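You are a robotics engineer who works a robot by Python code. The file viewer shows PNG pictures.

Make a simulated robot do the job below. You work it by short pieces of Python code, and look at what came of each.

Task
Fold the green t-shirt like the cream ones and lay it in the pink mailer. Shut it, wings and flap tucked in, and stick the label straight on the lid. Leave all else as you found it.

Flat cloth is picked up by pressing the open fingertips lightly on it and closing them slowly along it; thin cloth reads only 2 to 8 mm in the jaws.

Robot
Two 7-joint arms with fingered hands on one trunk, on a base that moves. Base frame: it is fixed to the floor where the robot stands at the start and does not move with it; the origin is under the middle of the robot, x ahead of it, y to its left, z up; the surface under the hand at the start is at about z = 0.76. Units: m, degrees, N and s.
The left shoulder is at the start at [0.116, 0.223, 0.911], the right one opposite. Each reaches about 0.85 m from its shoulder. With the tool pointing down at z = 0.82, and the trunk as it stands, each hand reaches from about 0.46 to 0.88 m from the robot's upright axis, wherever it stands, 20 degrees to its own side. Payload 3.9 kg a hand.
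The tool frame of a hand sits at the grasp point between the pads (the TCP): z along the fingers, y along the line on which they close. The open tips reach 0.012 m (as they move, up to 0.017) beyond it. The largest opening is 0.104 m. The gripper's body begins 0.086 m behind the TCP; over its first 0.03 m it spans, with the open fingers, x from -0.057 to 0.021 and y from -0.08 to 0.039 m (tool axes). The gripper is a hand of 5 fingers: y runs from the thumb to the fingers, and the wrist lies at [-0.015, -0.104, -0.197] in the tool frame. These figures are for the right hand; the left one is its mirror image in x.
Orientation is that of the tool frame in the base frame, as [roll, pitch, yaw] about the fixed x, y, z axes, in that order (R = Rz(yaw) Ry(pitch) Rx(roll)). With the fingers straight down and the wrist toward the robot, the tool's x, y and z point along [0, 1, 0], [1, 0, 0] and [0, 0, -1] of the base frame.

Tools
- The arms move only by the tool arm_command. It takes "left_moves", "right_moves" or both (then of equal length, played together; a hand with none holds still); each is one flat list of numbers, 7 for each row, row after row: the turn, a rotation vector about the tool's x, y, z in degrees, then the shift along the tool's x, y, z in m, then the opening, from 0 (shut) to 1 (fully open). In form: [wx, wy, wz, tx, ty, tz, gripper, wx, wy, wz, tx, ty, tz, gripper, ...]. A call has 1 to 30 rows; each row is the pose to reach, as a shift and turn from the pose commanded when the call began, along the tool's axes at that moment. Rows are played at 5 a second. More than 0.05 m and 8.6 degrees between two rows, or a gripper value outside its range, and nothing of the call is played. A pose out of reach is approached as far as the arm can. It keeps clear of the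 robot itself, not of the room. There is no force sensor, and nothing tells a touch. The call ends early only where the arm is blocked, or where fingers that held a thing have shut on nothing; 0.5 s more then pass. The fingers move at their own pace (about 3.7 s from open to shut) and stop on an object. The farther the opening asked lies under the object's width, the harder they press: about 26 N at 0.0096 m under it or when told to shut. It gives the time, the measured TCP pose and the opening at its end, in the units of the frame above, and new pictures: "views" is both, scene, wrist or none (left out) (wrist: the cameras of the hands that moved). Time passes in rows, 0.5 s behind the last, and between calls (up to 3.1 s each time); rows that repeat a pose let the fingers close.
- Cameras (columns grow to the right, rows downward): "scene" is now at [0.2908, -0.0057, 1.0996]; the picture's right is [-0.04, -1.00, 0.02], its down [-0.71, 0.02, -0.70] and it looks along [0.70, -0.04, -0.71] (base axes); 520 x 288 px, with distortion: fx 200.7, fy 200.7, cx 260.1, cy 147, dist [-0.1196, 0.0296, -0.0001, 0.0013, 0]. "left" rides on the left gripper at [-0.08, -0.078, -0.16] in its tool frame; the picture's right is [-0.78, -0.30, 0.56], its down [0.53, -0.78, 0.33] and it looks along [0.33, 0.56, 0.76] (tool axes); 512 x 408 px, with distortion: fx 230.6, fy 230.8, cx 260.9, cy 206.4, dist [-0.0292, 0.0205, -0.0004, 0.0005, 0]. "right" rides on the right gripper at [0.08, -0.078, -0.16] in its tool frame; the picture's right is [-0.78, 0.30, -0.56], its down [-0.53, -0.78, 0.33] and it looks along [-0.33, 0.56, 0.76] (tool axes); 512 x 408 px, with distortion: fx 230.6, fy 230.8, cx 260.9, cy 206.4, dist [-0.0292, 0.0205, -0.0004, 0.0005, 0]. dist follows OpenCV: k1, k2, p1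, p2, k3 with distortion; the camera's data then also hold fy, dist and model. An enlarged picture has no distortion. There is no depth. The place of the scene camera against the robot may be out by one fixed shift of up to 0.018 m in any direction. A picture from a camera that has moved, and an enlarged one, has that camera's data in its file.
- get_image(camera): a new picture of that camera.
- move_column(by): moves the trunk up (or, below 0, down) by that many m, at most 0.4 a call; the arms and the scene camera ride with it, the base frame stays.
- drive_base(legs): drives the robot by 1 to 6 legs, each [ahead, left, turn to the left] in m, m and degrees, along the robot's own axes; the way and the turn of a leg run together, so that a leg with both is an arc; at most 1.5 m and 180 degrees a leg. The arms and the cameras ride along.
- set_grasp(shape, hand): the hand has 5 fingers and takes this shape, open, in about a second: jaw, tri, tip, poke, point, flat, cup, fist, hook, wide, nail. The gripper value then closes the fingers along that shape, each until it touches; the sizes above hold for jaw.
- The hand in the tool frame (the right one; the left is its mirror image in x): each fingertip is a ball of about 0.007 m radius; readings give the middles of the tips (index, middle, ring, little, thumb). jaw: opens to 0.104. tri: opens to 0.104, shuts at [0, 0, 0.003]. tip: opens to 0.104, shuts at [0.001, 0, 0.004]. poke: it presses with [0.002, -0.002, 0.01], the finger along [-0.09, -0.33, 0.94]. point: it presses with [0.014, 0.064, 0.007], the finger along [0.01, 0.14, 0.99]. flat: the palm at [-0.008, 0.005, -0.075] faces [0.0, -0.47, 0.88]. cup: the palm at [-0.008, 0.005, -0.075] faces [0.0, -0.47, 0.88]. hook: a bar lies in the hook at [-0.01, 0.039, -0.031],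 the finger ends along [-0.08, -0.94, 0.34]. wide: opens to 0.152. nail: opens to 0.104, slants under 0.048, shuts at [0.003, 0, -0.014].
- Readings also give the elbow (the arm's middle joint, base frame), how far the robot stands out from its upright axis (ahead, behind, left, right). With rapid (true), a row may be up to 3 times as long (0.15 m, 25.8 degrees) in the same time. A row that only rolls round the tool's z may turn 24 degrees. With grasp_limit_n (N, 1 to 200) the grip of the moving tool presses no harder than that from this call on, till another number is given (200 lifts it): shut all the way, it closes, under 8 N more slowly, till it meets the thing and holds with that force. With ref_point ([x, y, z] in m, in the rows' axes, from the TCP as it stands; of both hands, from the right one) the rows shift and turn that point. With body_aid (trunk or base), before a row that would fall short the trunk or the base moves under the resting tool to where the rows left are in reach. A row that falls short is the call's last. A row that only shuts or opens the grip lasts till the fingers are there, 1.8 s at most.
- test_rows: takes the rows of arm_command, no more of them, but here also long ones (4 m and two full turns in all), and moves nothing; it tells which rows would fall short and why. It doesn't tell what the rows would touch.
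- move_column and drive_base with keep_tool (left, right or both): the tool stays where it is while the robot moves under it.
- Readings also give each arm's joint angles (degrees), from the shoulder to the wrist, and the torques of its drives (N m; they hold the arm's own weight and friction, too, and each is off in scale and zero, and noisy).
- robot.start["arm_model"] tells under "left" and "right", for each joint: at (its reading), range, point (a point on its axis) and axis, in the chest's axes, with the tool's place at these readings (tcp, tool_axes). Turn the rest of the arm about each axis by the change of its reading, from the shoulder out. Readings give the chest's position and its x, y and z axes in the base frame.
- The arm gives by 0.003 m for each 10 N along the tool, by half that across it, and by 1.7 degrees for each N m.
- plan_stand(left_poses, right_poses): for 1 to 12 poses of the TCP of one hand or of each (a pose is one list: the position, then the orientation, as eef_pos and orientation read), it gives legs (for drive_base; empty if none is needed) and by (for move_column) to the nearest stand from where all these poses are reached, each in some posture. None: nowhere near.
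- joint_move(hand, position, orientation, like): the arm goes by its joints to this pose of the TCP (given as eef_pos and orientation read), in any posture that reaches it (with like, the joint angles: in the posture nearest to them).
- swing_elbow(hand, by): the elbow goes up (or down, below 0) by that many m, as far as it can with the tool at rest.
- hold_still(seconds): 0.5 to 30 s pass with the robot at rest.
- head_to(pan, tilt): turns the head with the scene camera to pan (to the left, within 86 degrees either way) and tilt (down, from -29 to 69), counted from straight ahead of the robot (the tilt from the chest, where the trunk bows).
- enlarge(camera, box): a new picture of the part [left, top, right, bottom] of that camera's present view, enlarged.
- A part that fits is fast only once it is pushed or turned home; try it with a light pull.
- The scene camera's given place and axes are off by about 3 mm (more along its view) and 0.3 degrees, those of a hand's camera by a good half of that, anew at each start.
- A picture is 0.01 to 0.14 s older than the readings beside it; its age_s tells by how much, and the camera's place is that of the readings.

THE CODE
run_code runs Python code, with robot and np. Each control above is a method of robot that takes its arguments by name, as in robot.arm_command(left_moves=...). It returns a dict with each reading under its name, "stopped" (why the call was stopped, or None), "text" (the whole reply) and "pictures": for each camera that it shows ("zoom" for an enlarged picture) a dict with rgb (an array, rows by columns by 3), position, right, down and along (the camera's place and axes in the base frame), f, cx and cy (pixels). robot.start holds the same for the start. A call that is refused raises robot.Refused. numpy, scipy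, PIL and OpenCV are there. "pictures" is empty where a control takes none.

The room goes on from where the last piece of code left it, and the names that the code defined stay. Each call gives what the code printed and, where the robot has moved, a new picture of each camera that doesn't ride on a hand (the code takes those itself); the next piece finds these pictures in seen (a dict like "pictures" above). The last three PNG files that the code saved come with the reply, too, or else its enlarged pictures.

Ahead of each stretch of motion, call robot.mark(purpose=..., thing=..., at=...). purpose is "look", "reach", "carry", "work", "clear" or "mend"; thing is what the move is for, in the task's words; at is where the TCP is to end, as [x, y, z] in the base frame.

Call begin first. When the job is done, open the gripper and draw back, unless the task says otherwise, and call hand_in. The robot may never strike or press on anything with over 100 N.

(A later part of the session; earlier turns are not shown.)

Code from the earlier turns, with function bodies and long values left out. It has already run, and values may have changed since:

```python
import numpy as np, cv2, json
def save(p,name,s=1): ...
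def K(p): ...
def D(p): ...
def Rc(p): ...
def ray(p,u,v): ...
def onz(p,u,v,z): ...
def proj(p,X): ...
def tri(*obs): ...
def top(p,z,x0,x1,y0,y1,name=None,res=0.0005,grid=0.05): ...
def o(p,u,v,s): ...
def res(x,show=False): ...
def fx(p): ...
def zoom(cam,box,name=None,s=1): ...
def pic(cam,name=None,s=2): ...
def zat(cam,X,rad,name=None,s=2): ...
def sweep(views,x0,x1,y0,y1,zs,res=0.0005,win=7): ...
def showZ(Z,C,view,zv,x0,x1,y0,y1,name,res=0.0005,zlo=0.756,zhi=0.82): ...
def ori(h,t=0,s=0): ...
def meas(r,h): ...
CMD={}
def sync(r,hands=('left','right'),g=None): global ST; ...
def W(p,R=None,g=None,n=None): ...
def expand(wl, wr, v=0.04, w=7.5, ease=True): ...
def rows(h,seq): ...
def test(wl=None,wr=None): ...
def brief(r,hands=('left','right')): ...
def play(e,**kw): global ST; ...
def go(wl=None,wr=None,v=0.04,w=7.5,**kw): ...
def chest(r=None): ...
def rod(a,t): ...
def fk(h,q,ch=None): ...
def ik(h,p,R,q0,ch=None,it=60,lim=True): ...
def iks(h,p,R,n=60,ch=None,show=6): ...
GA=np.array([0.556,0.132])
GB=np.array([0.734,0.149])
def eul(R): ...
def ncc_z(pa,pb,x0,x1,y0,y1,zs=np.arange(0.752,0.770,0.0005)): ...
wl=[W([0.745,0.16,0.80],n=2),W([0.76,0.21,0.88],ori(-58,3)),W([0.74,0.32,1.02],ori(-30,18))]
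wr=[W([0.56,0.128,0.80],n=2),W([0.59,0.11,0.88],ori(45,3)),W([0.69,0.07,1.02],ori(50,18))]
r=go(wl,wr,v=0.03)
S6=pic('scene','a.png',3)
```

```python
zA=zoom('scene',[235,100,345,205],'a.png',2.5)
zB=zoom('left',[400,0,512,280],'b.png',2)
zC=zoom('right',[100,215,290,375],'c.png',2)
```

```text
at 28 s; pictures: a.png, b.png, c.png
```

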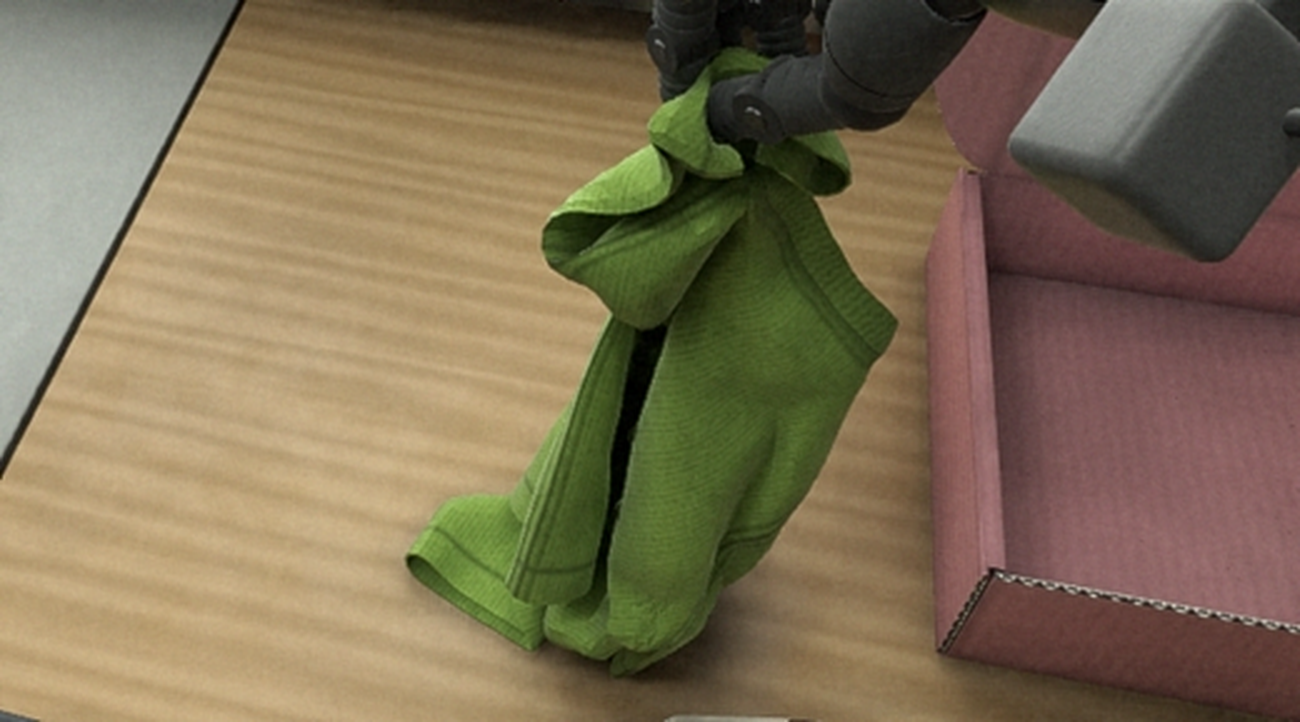

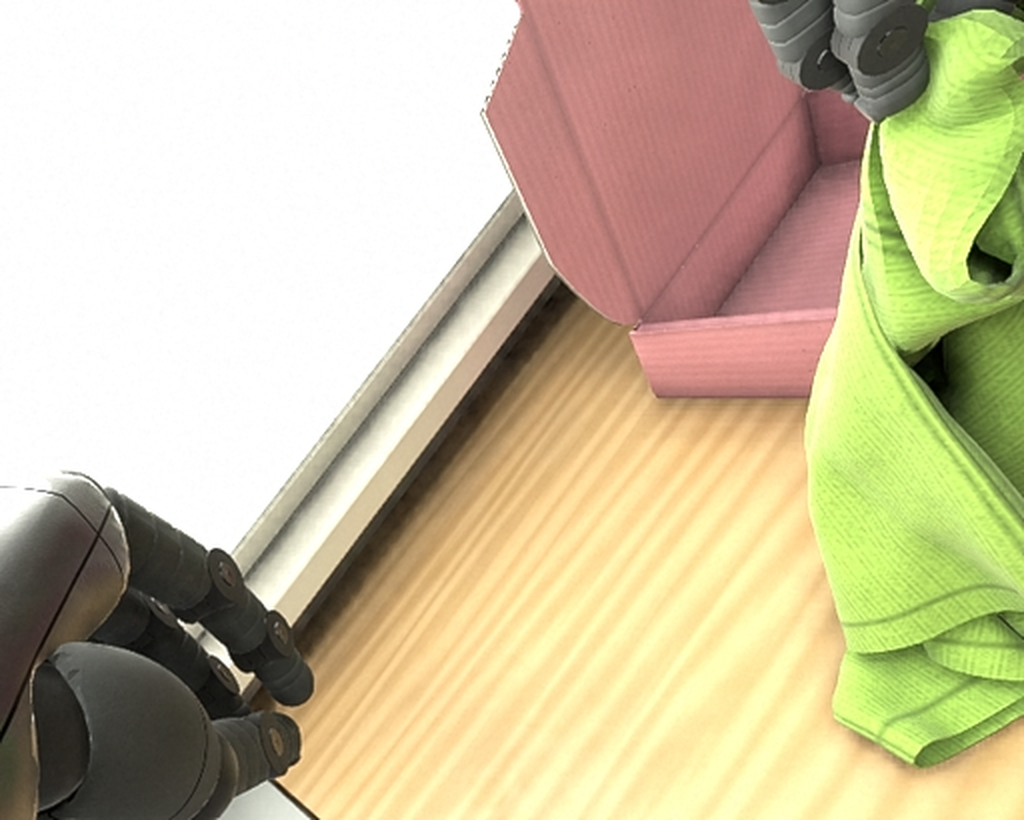

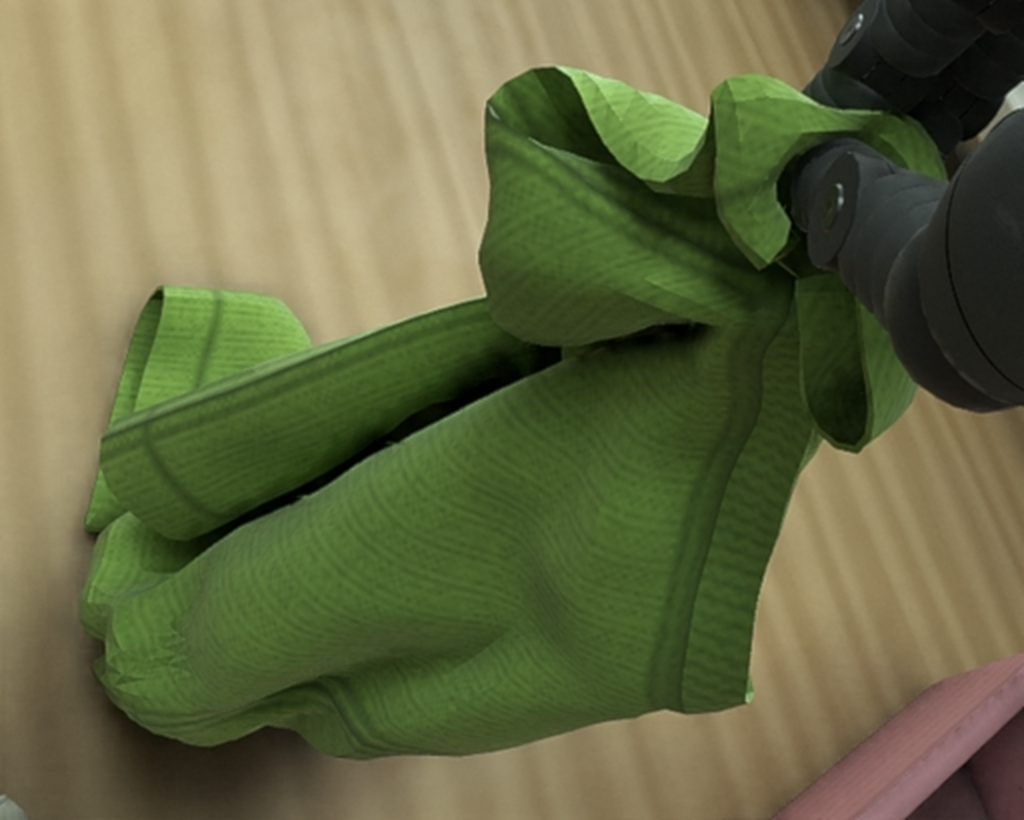

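```python
print('corner',tri(o(zA,505,587,2.5),o(zC,101,441,2)))
print('seam x stitch',tri(o(zA,520,562,2.5),o(zC,147,428,2)))
print('hem right',tri(o(zA,588,594,2.5),o(zC,185,540,2)))
print('table piece c1',tri(o(zA,405,558,2.5),o(zC,160,288,2),o(zB,921,765,2)))
print('table piece c2',tri(o(zA,530,651,2.5),o(zC,85,528,2)))
print('collar tip',tri(o(zA,898,322,2.5),o(zC,752,698,2)))
print('hem left',tri(o(zA,510,503,2.5),o(zB,848,652,2)))
print('p',tri(o(zA,445,500,2.5),o(zB,835,717,2)))
def epi(pa,ua,pb,ubs):
    best=None
    for i in range(len(ubs)-1):
        for s in np.linspace(0,1,30):
            u=np.array(ubs[i])*(1-s)+np.array(ubs[i+1])*s
            X,e=tri(o(pa[0],*ua,pa[1]),o(pb[0],*u,pb[1]))
            if best is None or e[0]<best[1][0]: best=(X,e)
    return best
for u in [(1020,515),(960,435),(900,365)]:
    print('seam',epi((zB,2),u,(zA,2.5),[(505,587),(540,500),(575,410),(612,320)]))
```

```text
corner (array([0.6378, 0.1108, 0.8274]), [0.0041, 0.0041])
seam x stitch (array([0.644 , 0.1076, 0.8373]), [0.0033, 0.0033])
hem right (array([0.6545, 0.0837, 0.8094]), [0.001, 0.001])
table piece c1 (array([0.6734, 0.1621, 0.7713]), [0.0017, 0.0015, 0.0005])
table piece c2 (array([0.6446, 0.1016, 0.772 ]), [0.0018, 0.0018])
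collar tip (array([0.6999, 0.0022, 0.9397]), [0.0012, 0.0012])
hem left (array([0.7134, 0.124 , 0.7753]), [0.0032, 0.0032])
p (array([0.7084, 0.1537, 0.7691]), [0.0002, 0.0002])
seam (array([0.6645, 0.1041, 0.8735]), [0.0003, 0.0003])
seam (array([0.6815, 0.0973, 0.904 ]), [0.0003, 0.0003])
seam (array([0.6959, 0.0914, 0.927 ]), [0.004, 0.004])
at 28 s; pictures: none, as the robot has not moved
```

```python
CMD['left'][2]=0.0; CMD['right'][2]=0.0
Rg=ori(-92,0,42); G=np.array([0.652,0.106,0.836]); pre=G-0.055*Rg[:,2]
print(Rg.T,pre)
robot.mark(purpose="mend",thing="green t-shirt hem corner",at=list(map(float,G)))
wl=[W([0.64,0.22,0.94],ori(-65,8,25),0.3),W(pre,Rg,0.45)]
test(wl+[W(G)])
```

```text
[[ 0.7427 -0.0259  0.6691]
 [-0.0349 -0.9994  0.    ]
 [ 0.6687 -0.0234 -0.7431]] [0.6152 0.1073 0.8769]
every row is in reach
left fingertips at the last pose, as now bent (base frame): [[0.648, 0.097, 0.827], [0.664, 0.102, 0.841], [0.672, 0.103, 0.854], [0.676, 0.1, 0.874], [0.657, 0.111, 0.836]]
at 28 s; pictures: scene
```

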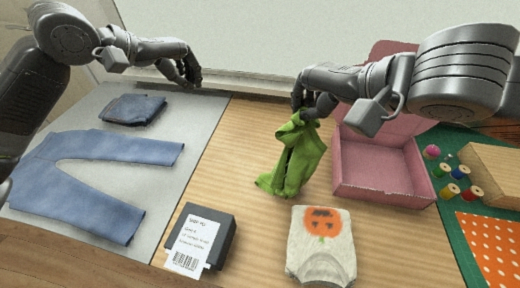

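```python
wl=[W([0.625,0.22,0.945],ori(-65,8,25),0.3),W(pre,Rg,0.45)]
r=go(wl)
zB=zat('left',G,0.07,'b.png'); zA=zat('scene',G,0.07,'a.png',2.5); zC=zat('right',G,0.07,'c.png')
```

```text
left pos [0.6157 0.1076 0.8769] err mm [0.5 0.3 0. ] ang err 0.2 w 0.0446 q [65.1, 36.5, -67.4, 135.8, 48.4, -61.1, -27.1] elbow [0.416, 0.493, 0.94] tq [9.81, 1.07, 6.58, 3.05, -0.31, 1.0, 0.05]
t 31.4 stopped None chest [0.2468, 0.0355, 1.0849]
at 31 s; pictures: scene, b.png, a.png, c.png
```

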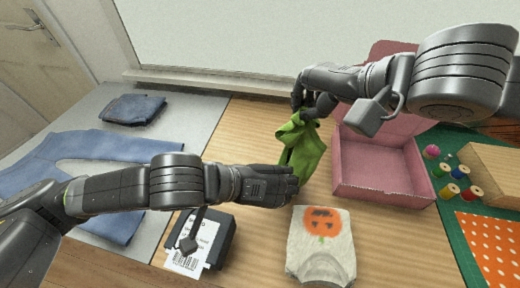

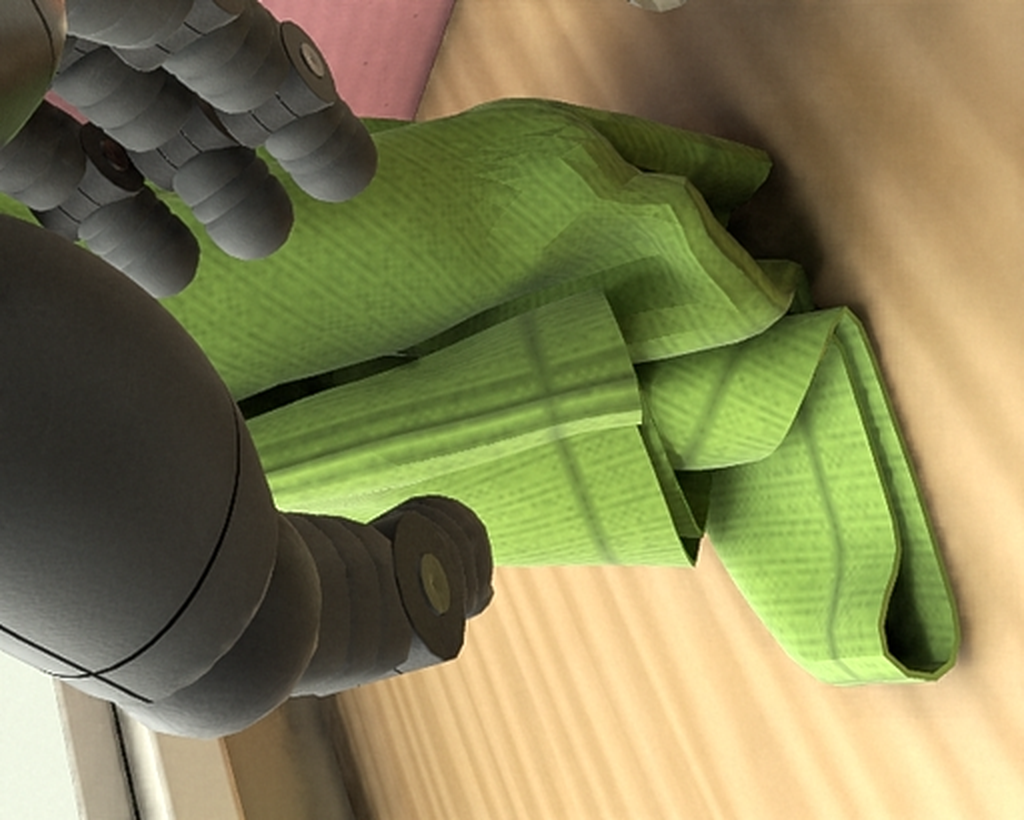

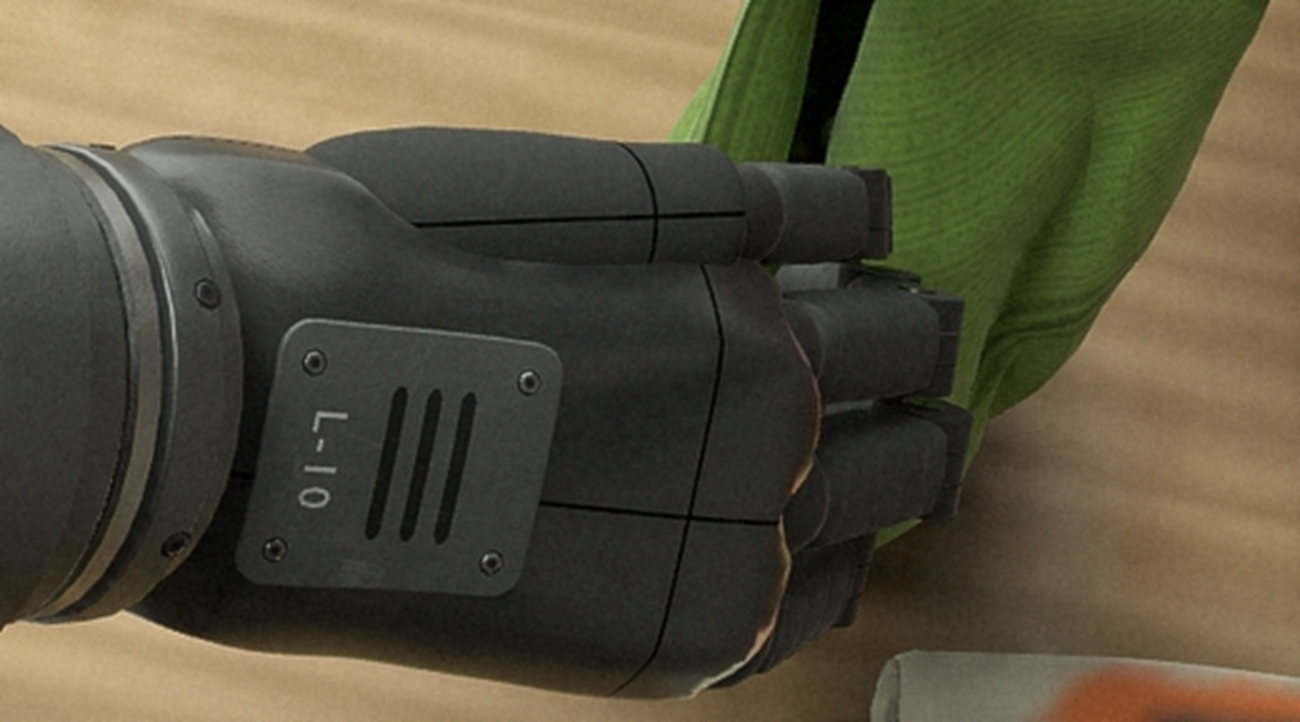

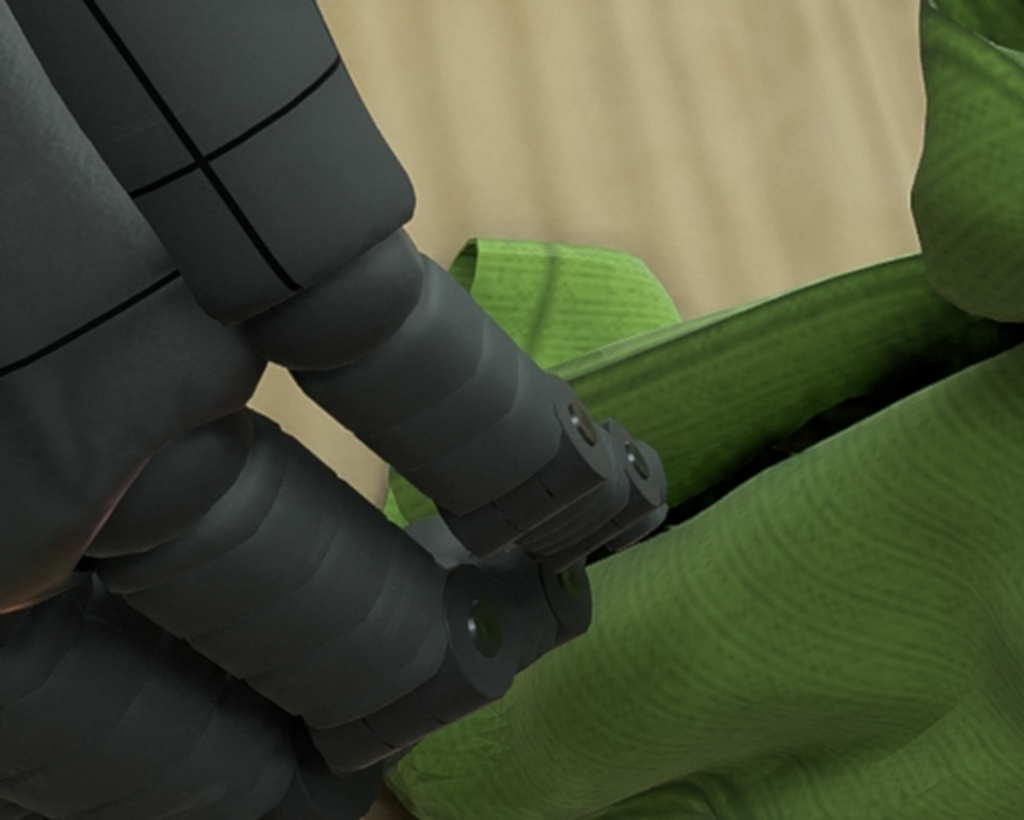

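```python
def nearest(p,u,v,s,X):
    oo,d=ray(*o(p,u,v,s)); Y=oo+d*((np.array(X)-oo)@d); return Y,np.linalg.norm(Y-X)
for nm,uv,X in [('corner',(640,420),[0.6378,0.1108,0.8274]),('seam end',(637,385),[0.6378,0.1108,0.8274]),('stitch',(552,420),[0.644,0.1076,0.8373]),('hem right',(604,293),[0.6545,0.0837,0.8094]),('left',(695,565),[0.7134,0.124,0.7753]),('tp c2',(845,308),[0.6446,0.1016,0.772])]:
    print(nm,nearest(zB,*uv,2,X))
print(tri(o(zB,640,420,2),o(S6,811,582,3)),tri(o(zB,695,565,2),o(S6,814,545,3)))
for u in [(640,420),(552,425),(420,460),(290,500)]:
    print(epi((zB,2),u,(zC,2),[(380,470),(570,380),(720,310),(920,255)]))
```

```text
corner (array([0.638 , 0.1192, 0.8225]), np.float64(0.009748677873694928))
seam end (array([0.6355, 0.1143, 0.8216]), np.float64(0.007140599395009544))
stitch (array([0.6445, 0.1134, 0.8339]), np.float64(0.006703392247796937))
hem right (array([0.6543, 0.0868, 0.8066]), np.float64(0.004202381182566746))
left (array([0.7145, 0.1233, 0.7774]), np.float64(0.0024633040313449314))
tp c2 (array([0.6427, 0.105 , 0.7682]), np.float64(0.005471010442518849))
(array([0.6287, 0.115 , 0.8233]), [0.0079, 0.0079]) (array([0.6811, 0.1236, 0.7931]), [0.0088, 0.0088])
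(array([0.6554, 0.1123, 0.8113]), [0.0001, 0.0001])
(array([0.6568, 0.1093, 0.8275]), [0.0001, 0.0001])
(array([0.6648, 0.1069, 0.8501]), [0.0001, 0.0001])
(array([0.6754, 0.1048, 0.8719]), [0.0, 0.0])
at 31 s; pictures: none, as the robot has not moved
```

```python
G=np.array([0.664,0.111,0.834])
robot.mark(purpose="reach",thing="green t-shirt hem corner",at=list(map(float,G)))
r=go([W([0.635,0.110,0.848],None,0.33,n=3),W(G,None,0.3,n=3)])
zB=zat('left',G,0.06,'a.png'); zC=zat('right',G,0.06,'b.png')
```

```text
left pos [0.6648 0.1114 0.8343] err mm [0.8 0.4 0.3] ang err 0.2 w 0.0313 q [62.9, 35.2, -70.2, 124.2, 49.0, -52.5, -35.8] elbow [0.415, 0.486, 0.928] tq [10.72, 0.71, 6.81, 3.87, -0.32, 0.93, 0.17]
t 33.1 stopped None chest [0.247, 0.0355, 1.0849]
at 33 s; pictures: scene, a.png, b.png
```

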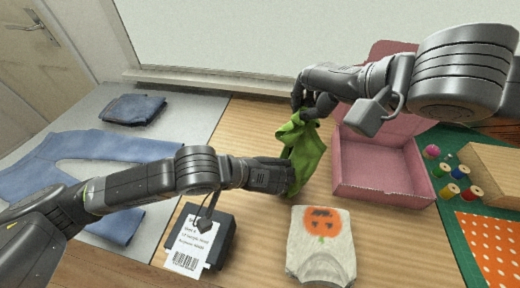

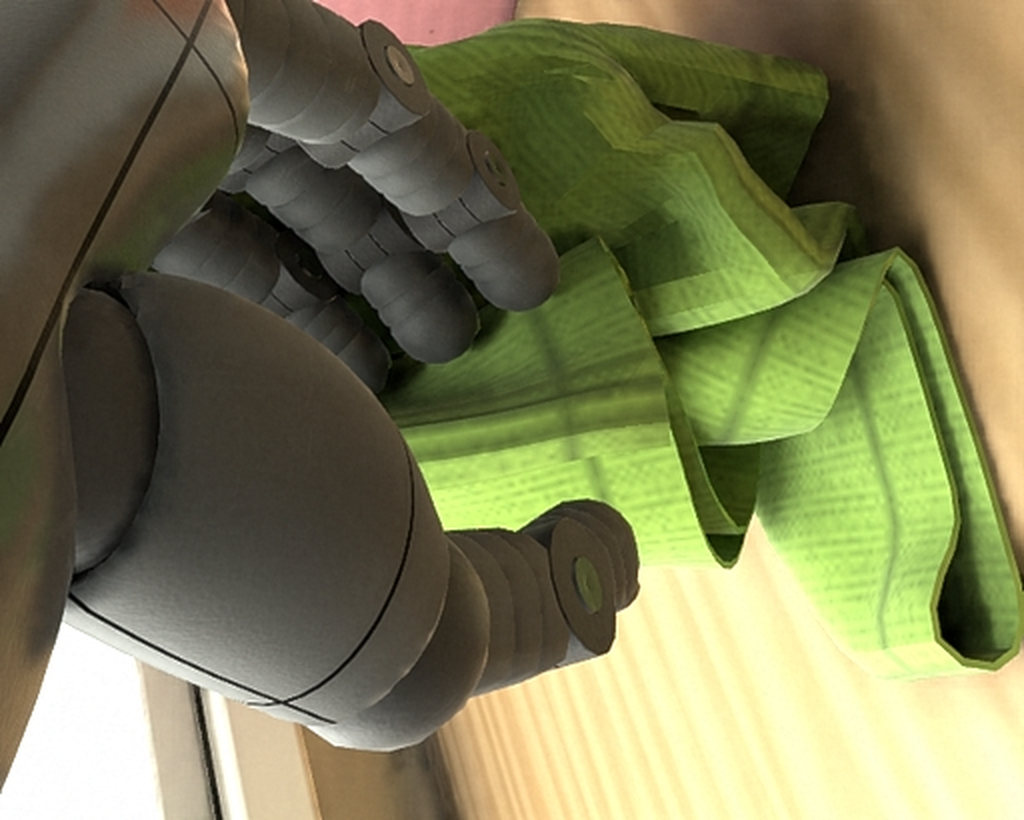

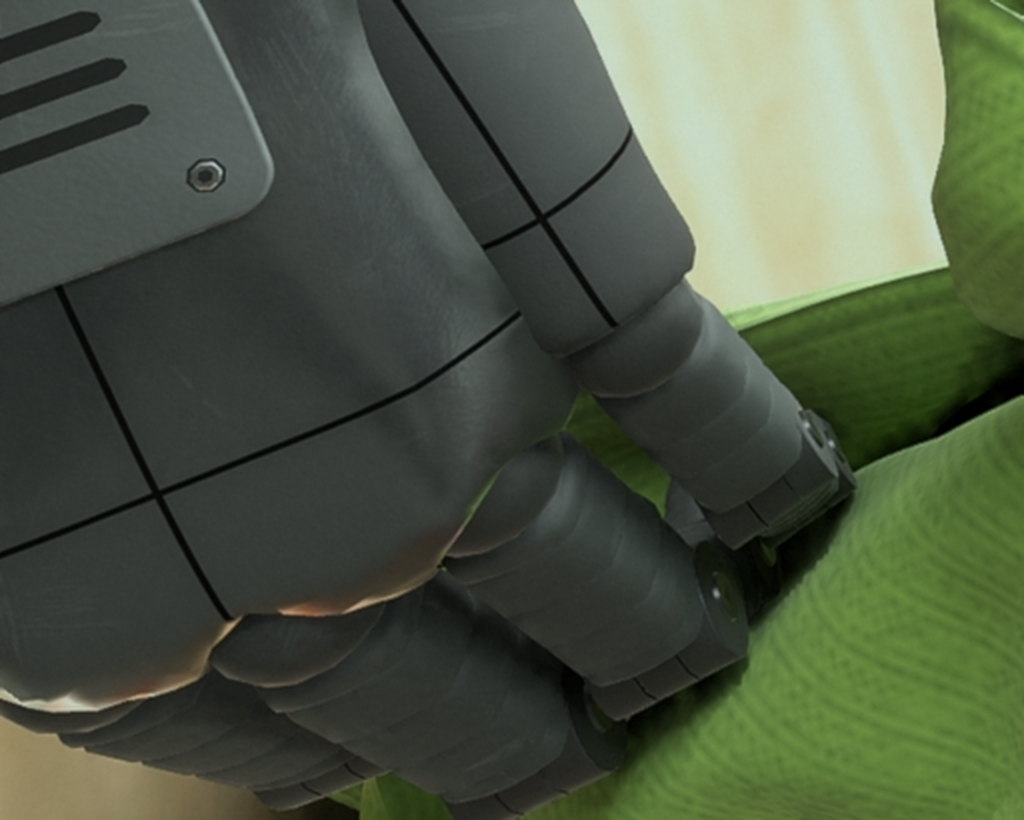

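```python
robot.mark(purpose="work",thing="green t-shirt hem corner",at=[0.668,0.111,0.832])
r=go([W([0.668,0.111,0.832],None,0.2,n=2),W(None,None,0,n=4),W(None,n=2)])
print(r['left_fingertips'])
zB=zat('left',G,0.06,'a.png')
```

```text
left pos [0.6679 0.1115 0.832 ] err mm [-0.1  0.5  0. ] ang err 0.2 w 0.0055 q [62.9, 35.0, -70.3, 123.4, 49.1, -52.0, -36.3] elbow [0.416, 0.485, 0.928] tq [10.97, 0.68, 6.93, 3.56, -0.24, 0.95, 0.12]
t 35.8 stopped None chest [0.2469, 0.0355, 1.0849]
[[-0.0034, 0.0124, 0.0038], [0.0108, 0.0075, 0.0018], [0.0269, 0.0068, 0.0], [0.0435, 0.0084, -0.0125], [-0.001, 0.0013, -0.0009]]
at 36 s; pictures: scene, a.png
```

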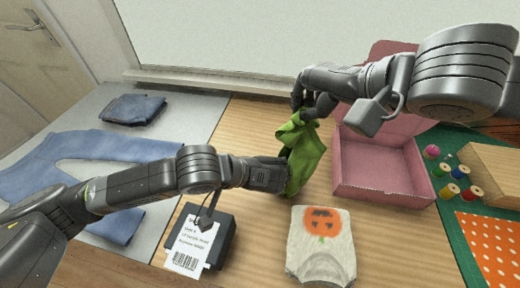

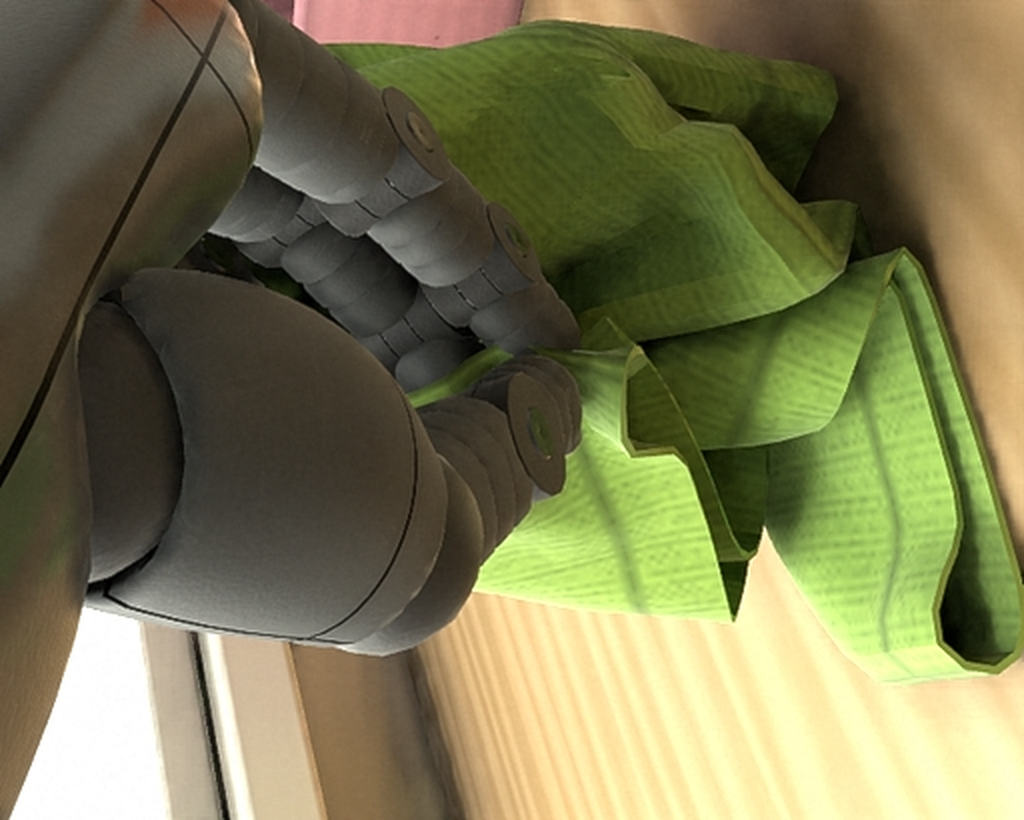

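```python
robot.mark(purpose="carry",thing="green t-shirt",at=[0.65,0.25,0.94])
wl=[W([0.655,0.135,0.86],ori(-88,0,40),n=3),W([0.65,0.25,0.94],ori(-70,3,25))]
wr=[W([0.71,0.07,1.015],n=3),W([0.78,0.11,0.96],ori(45,15))]
test(wl,wr)
r=go(wl,wr,v=0.025)
zB=zat('left',[0.65,0.25,0.94],0.07,'b.png'); pic('scene','a.png',3);
```

```text
every row is in reach
left fingertips at the last pose, as now bent (base frame): [[0.652, 0.237, 0.935], [0.663, 0.248, 0.942], [0.675, 0.254, 0.952], [0.684, 0.256, 0.969], [0.649, 0.249, 0.94]]
right fingertips at the last pose, as now bent (base frame): [[0.788, 0.12, 0.959], [0.796, 0.109, 0.959], [0.802, 0.093, 0.961], [0.813, 0.082, 0.974], [0.781, 0.109, 0.96]]
left pos [0.6504 0.251  0.9397] err mm [ 0.4  1.  -0.3] ang err 0.1 w 0.0048 q [74.9, 52.4, -55.0, 125.4, 78.6, -66.2, -23.0] elbow [0.365, 0.552, 1.011] tq [10.33, 3.25, 7.33, 0.74, -0.14, 0.67, 0.11]
right pos [0.7791 0.1099 0.9598] err mm [-0.9 -0.1 -0.2] ang err 0.1 w 0.0035 q [90.7, 40.5, -73.7, 112.8, 55.0, -63.3, 45.0] elbow [0.637, -0.301, 1.056] tq [16.23, 2.2, 7.49, -0.97, -0.99, 0.48, 0.01]
t 38.6 stopped None chest [0.2467, 0.0361, 1.0857]
at 39 s; pictures: scene, b.png, a.png
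```

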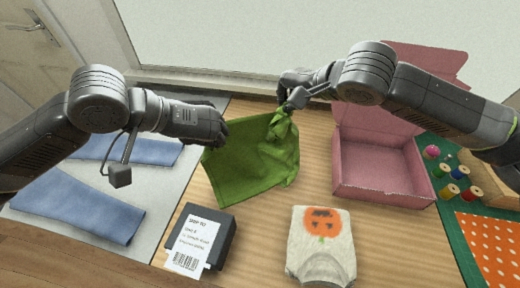

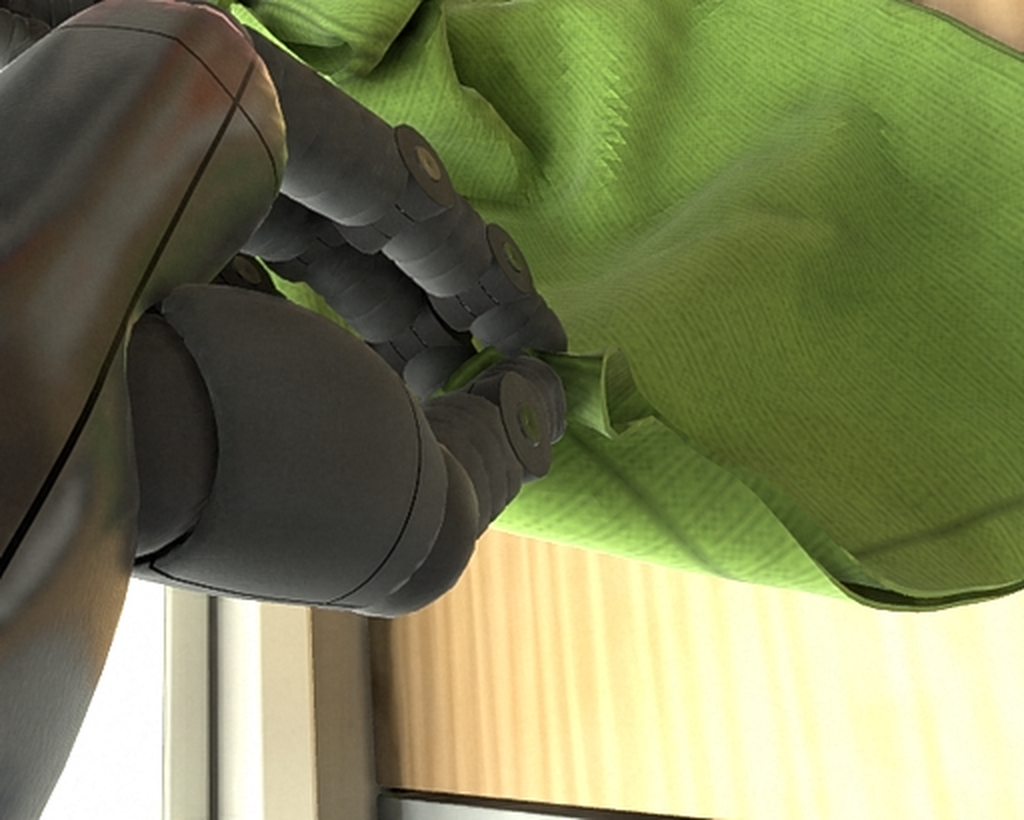

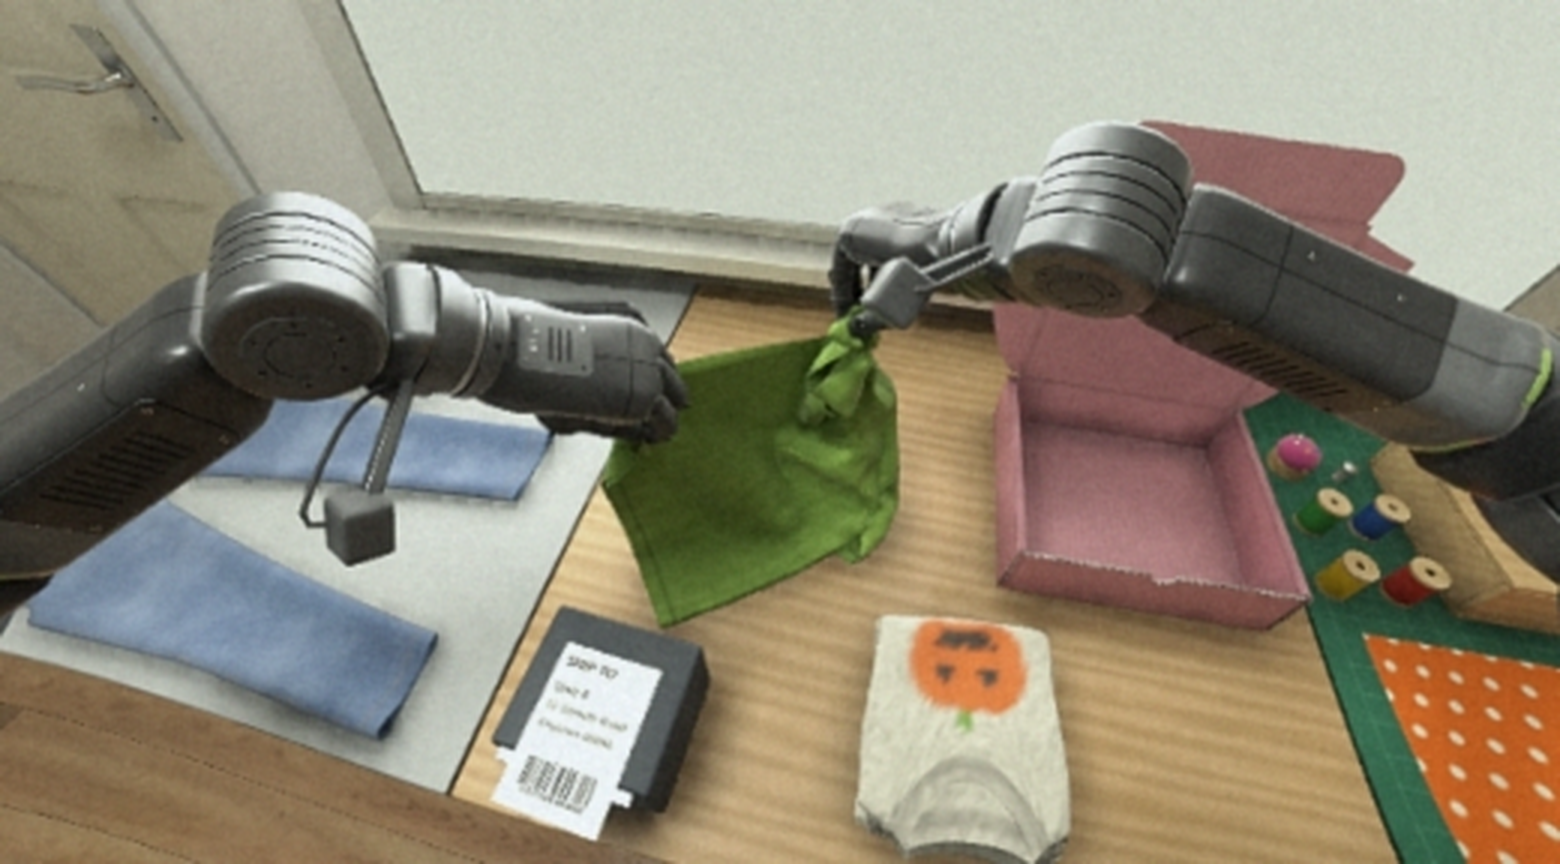

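```python
zA=zoom('scene',[190,100,310,215],'a.png',2.5); Rr=pic('right','b.png'); Ll=pic('left','c.png')
```

```text
at 39 s; pictures: a.png, b.png, c.png
```

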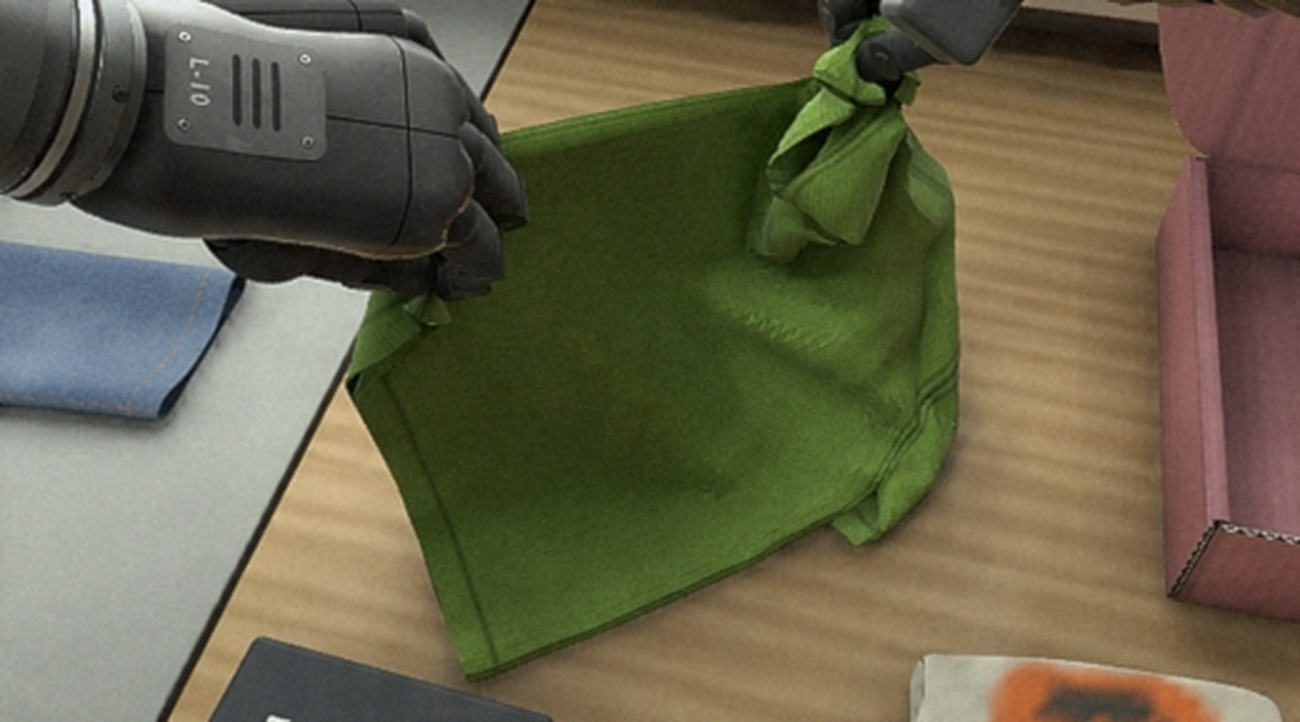

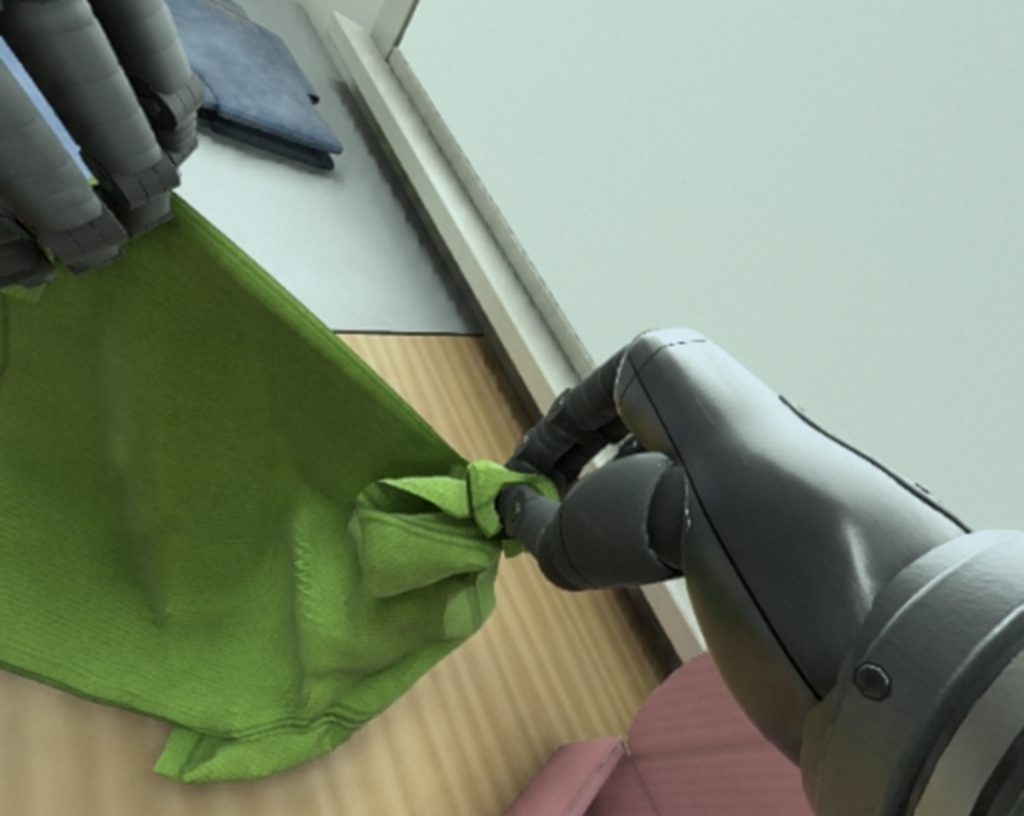

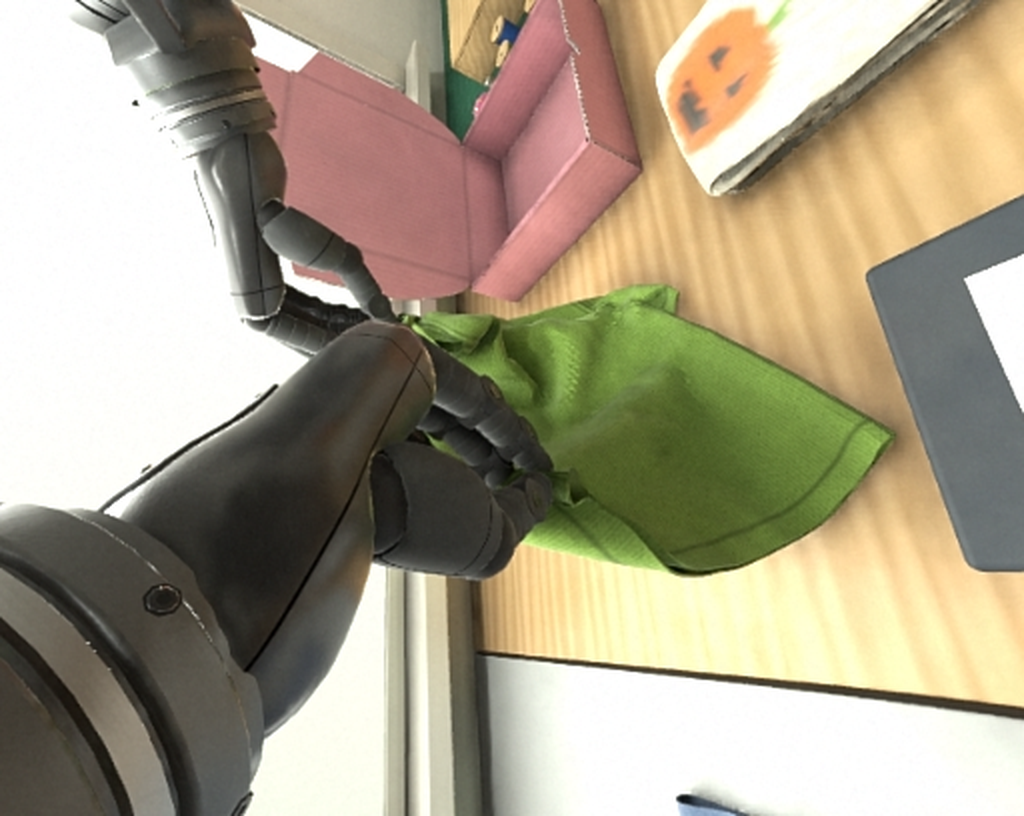

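```python
print(tri(o(zA,467,680,2.5),o(Ll,893,437,2)),tri(o(zA,345,385,2.5),o(Ll,682,575,2)),tri(o(zA,833,525,2.5),o(Ll,680,315,2),o(Rr,175,728,2)))
robot.mark(purpose="carry",thing="green t-shirt",at=[0.80,0.37,0.87])
wl=[W([0.73,0.31,0.92],ori(-50,5,10)),W([0.80,0.37,0.87],ori(-35,8,0))]
wr=[W([0.83,0.14,0.93],ori(42,15)),W([0.88,0.175,0.875],ori(38,15))]
test(wl,wr)
r=go(wl,wr,v=0.025)
zA=zoom('scene',[170,90,330,220],'a.png',2.5)
```

```text
(array([0.5772, 0.2303, 0.7662]), [0.0003, 0.0003]) (array([0.638 , 0.2873, 0.8734]), [0.0023, 0.0023]) (array([0.6882, 0.0942, 0.759 ]), [0.0032, 0.002, 0.0016])
every row is in reach
left fingertips at the last pose, as now bent (base frame): [[0.809, 0.358, 0.868], [0.812, 0.374, 0.868], [0.822, 0.389, 0.87], [0.83, 0.402, 0.883], [0.8, 0.368, 0.871]]
right fingertips at the last pose, as now bent (base frame): [[0.889, 0.184, 0.874], [0.896, 0.172, 0.874], [0.9, 0.155, 0.876], [0.909, 0.143, 0.889], [0.881, 0.174, 0.875]]
left pos [0.8008 0.3674 0.8695] err mm [ 0.8 -2.6 -0.5] ang err 0.8 w 0.0025 q [73.1, 41.7, -54.8, 79.8, 84.4, -61.5, -22.0] elbow [0.412, 0.518, 0.986] tq [15.73, 7.53, 7.94, 0.6, -1.13, 0.43, 0.1]
right pos [0.8779 0.1795 0.8753] err mm [-2.1  4.5  0.3] ang err 0.7 w 0.0032 q [85.2, 24.2, -79.2, 84.6, 44.2, -52.6, 45.2] elbow [0.657, -0.212, 1.019] tq [18.46, 6.14, 7.25, -1.29, -1.55, -0.94, -0.15]
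t 41.7 stopped None chest [0.2479, 0.0372, 1.0851]
at 42 s; pictures: scene, a.png
```

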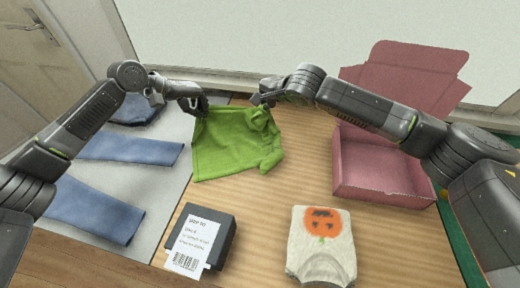

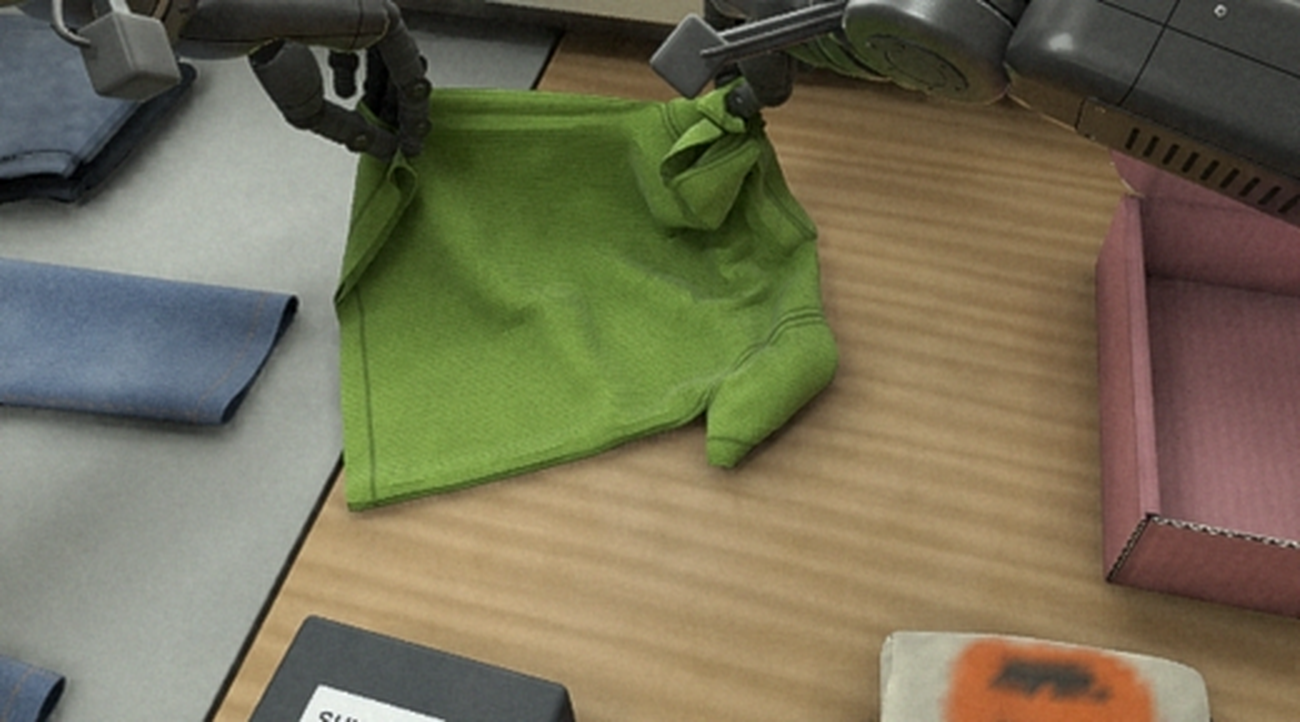

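```python
top(zA,0.765,0.60,1.08,-0.05,0.55,'a.png',res=0.0005,grid=0.05)
Rr=pic('right','b.png'); Ll=pic('left','c.png')
for nm,u in dict(corner=(348,511),armpit=(703,408),sleeve=(728,467),collar=(818,240),sh=(826,318),hemmid=(336,302)).items(): print(nm,onz(*o(zA,*u,2.5),0.765))
```

```text
corner [0.6331 0.3335 0.765 ]
armpit [0.7431 0.167  0.765 ]
sleeve [0.7081 0.1442 0.765 ]
collar [0.8914 0.1269 0.765 ]
sh [0.8266 0.1104 0.765 ]
hemmid [0.7667 0.4073 0.765 ]
at 42 s; pictures: a.png, b.png, c.png
```

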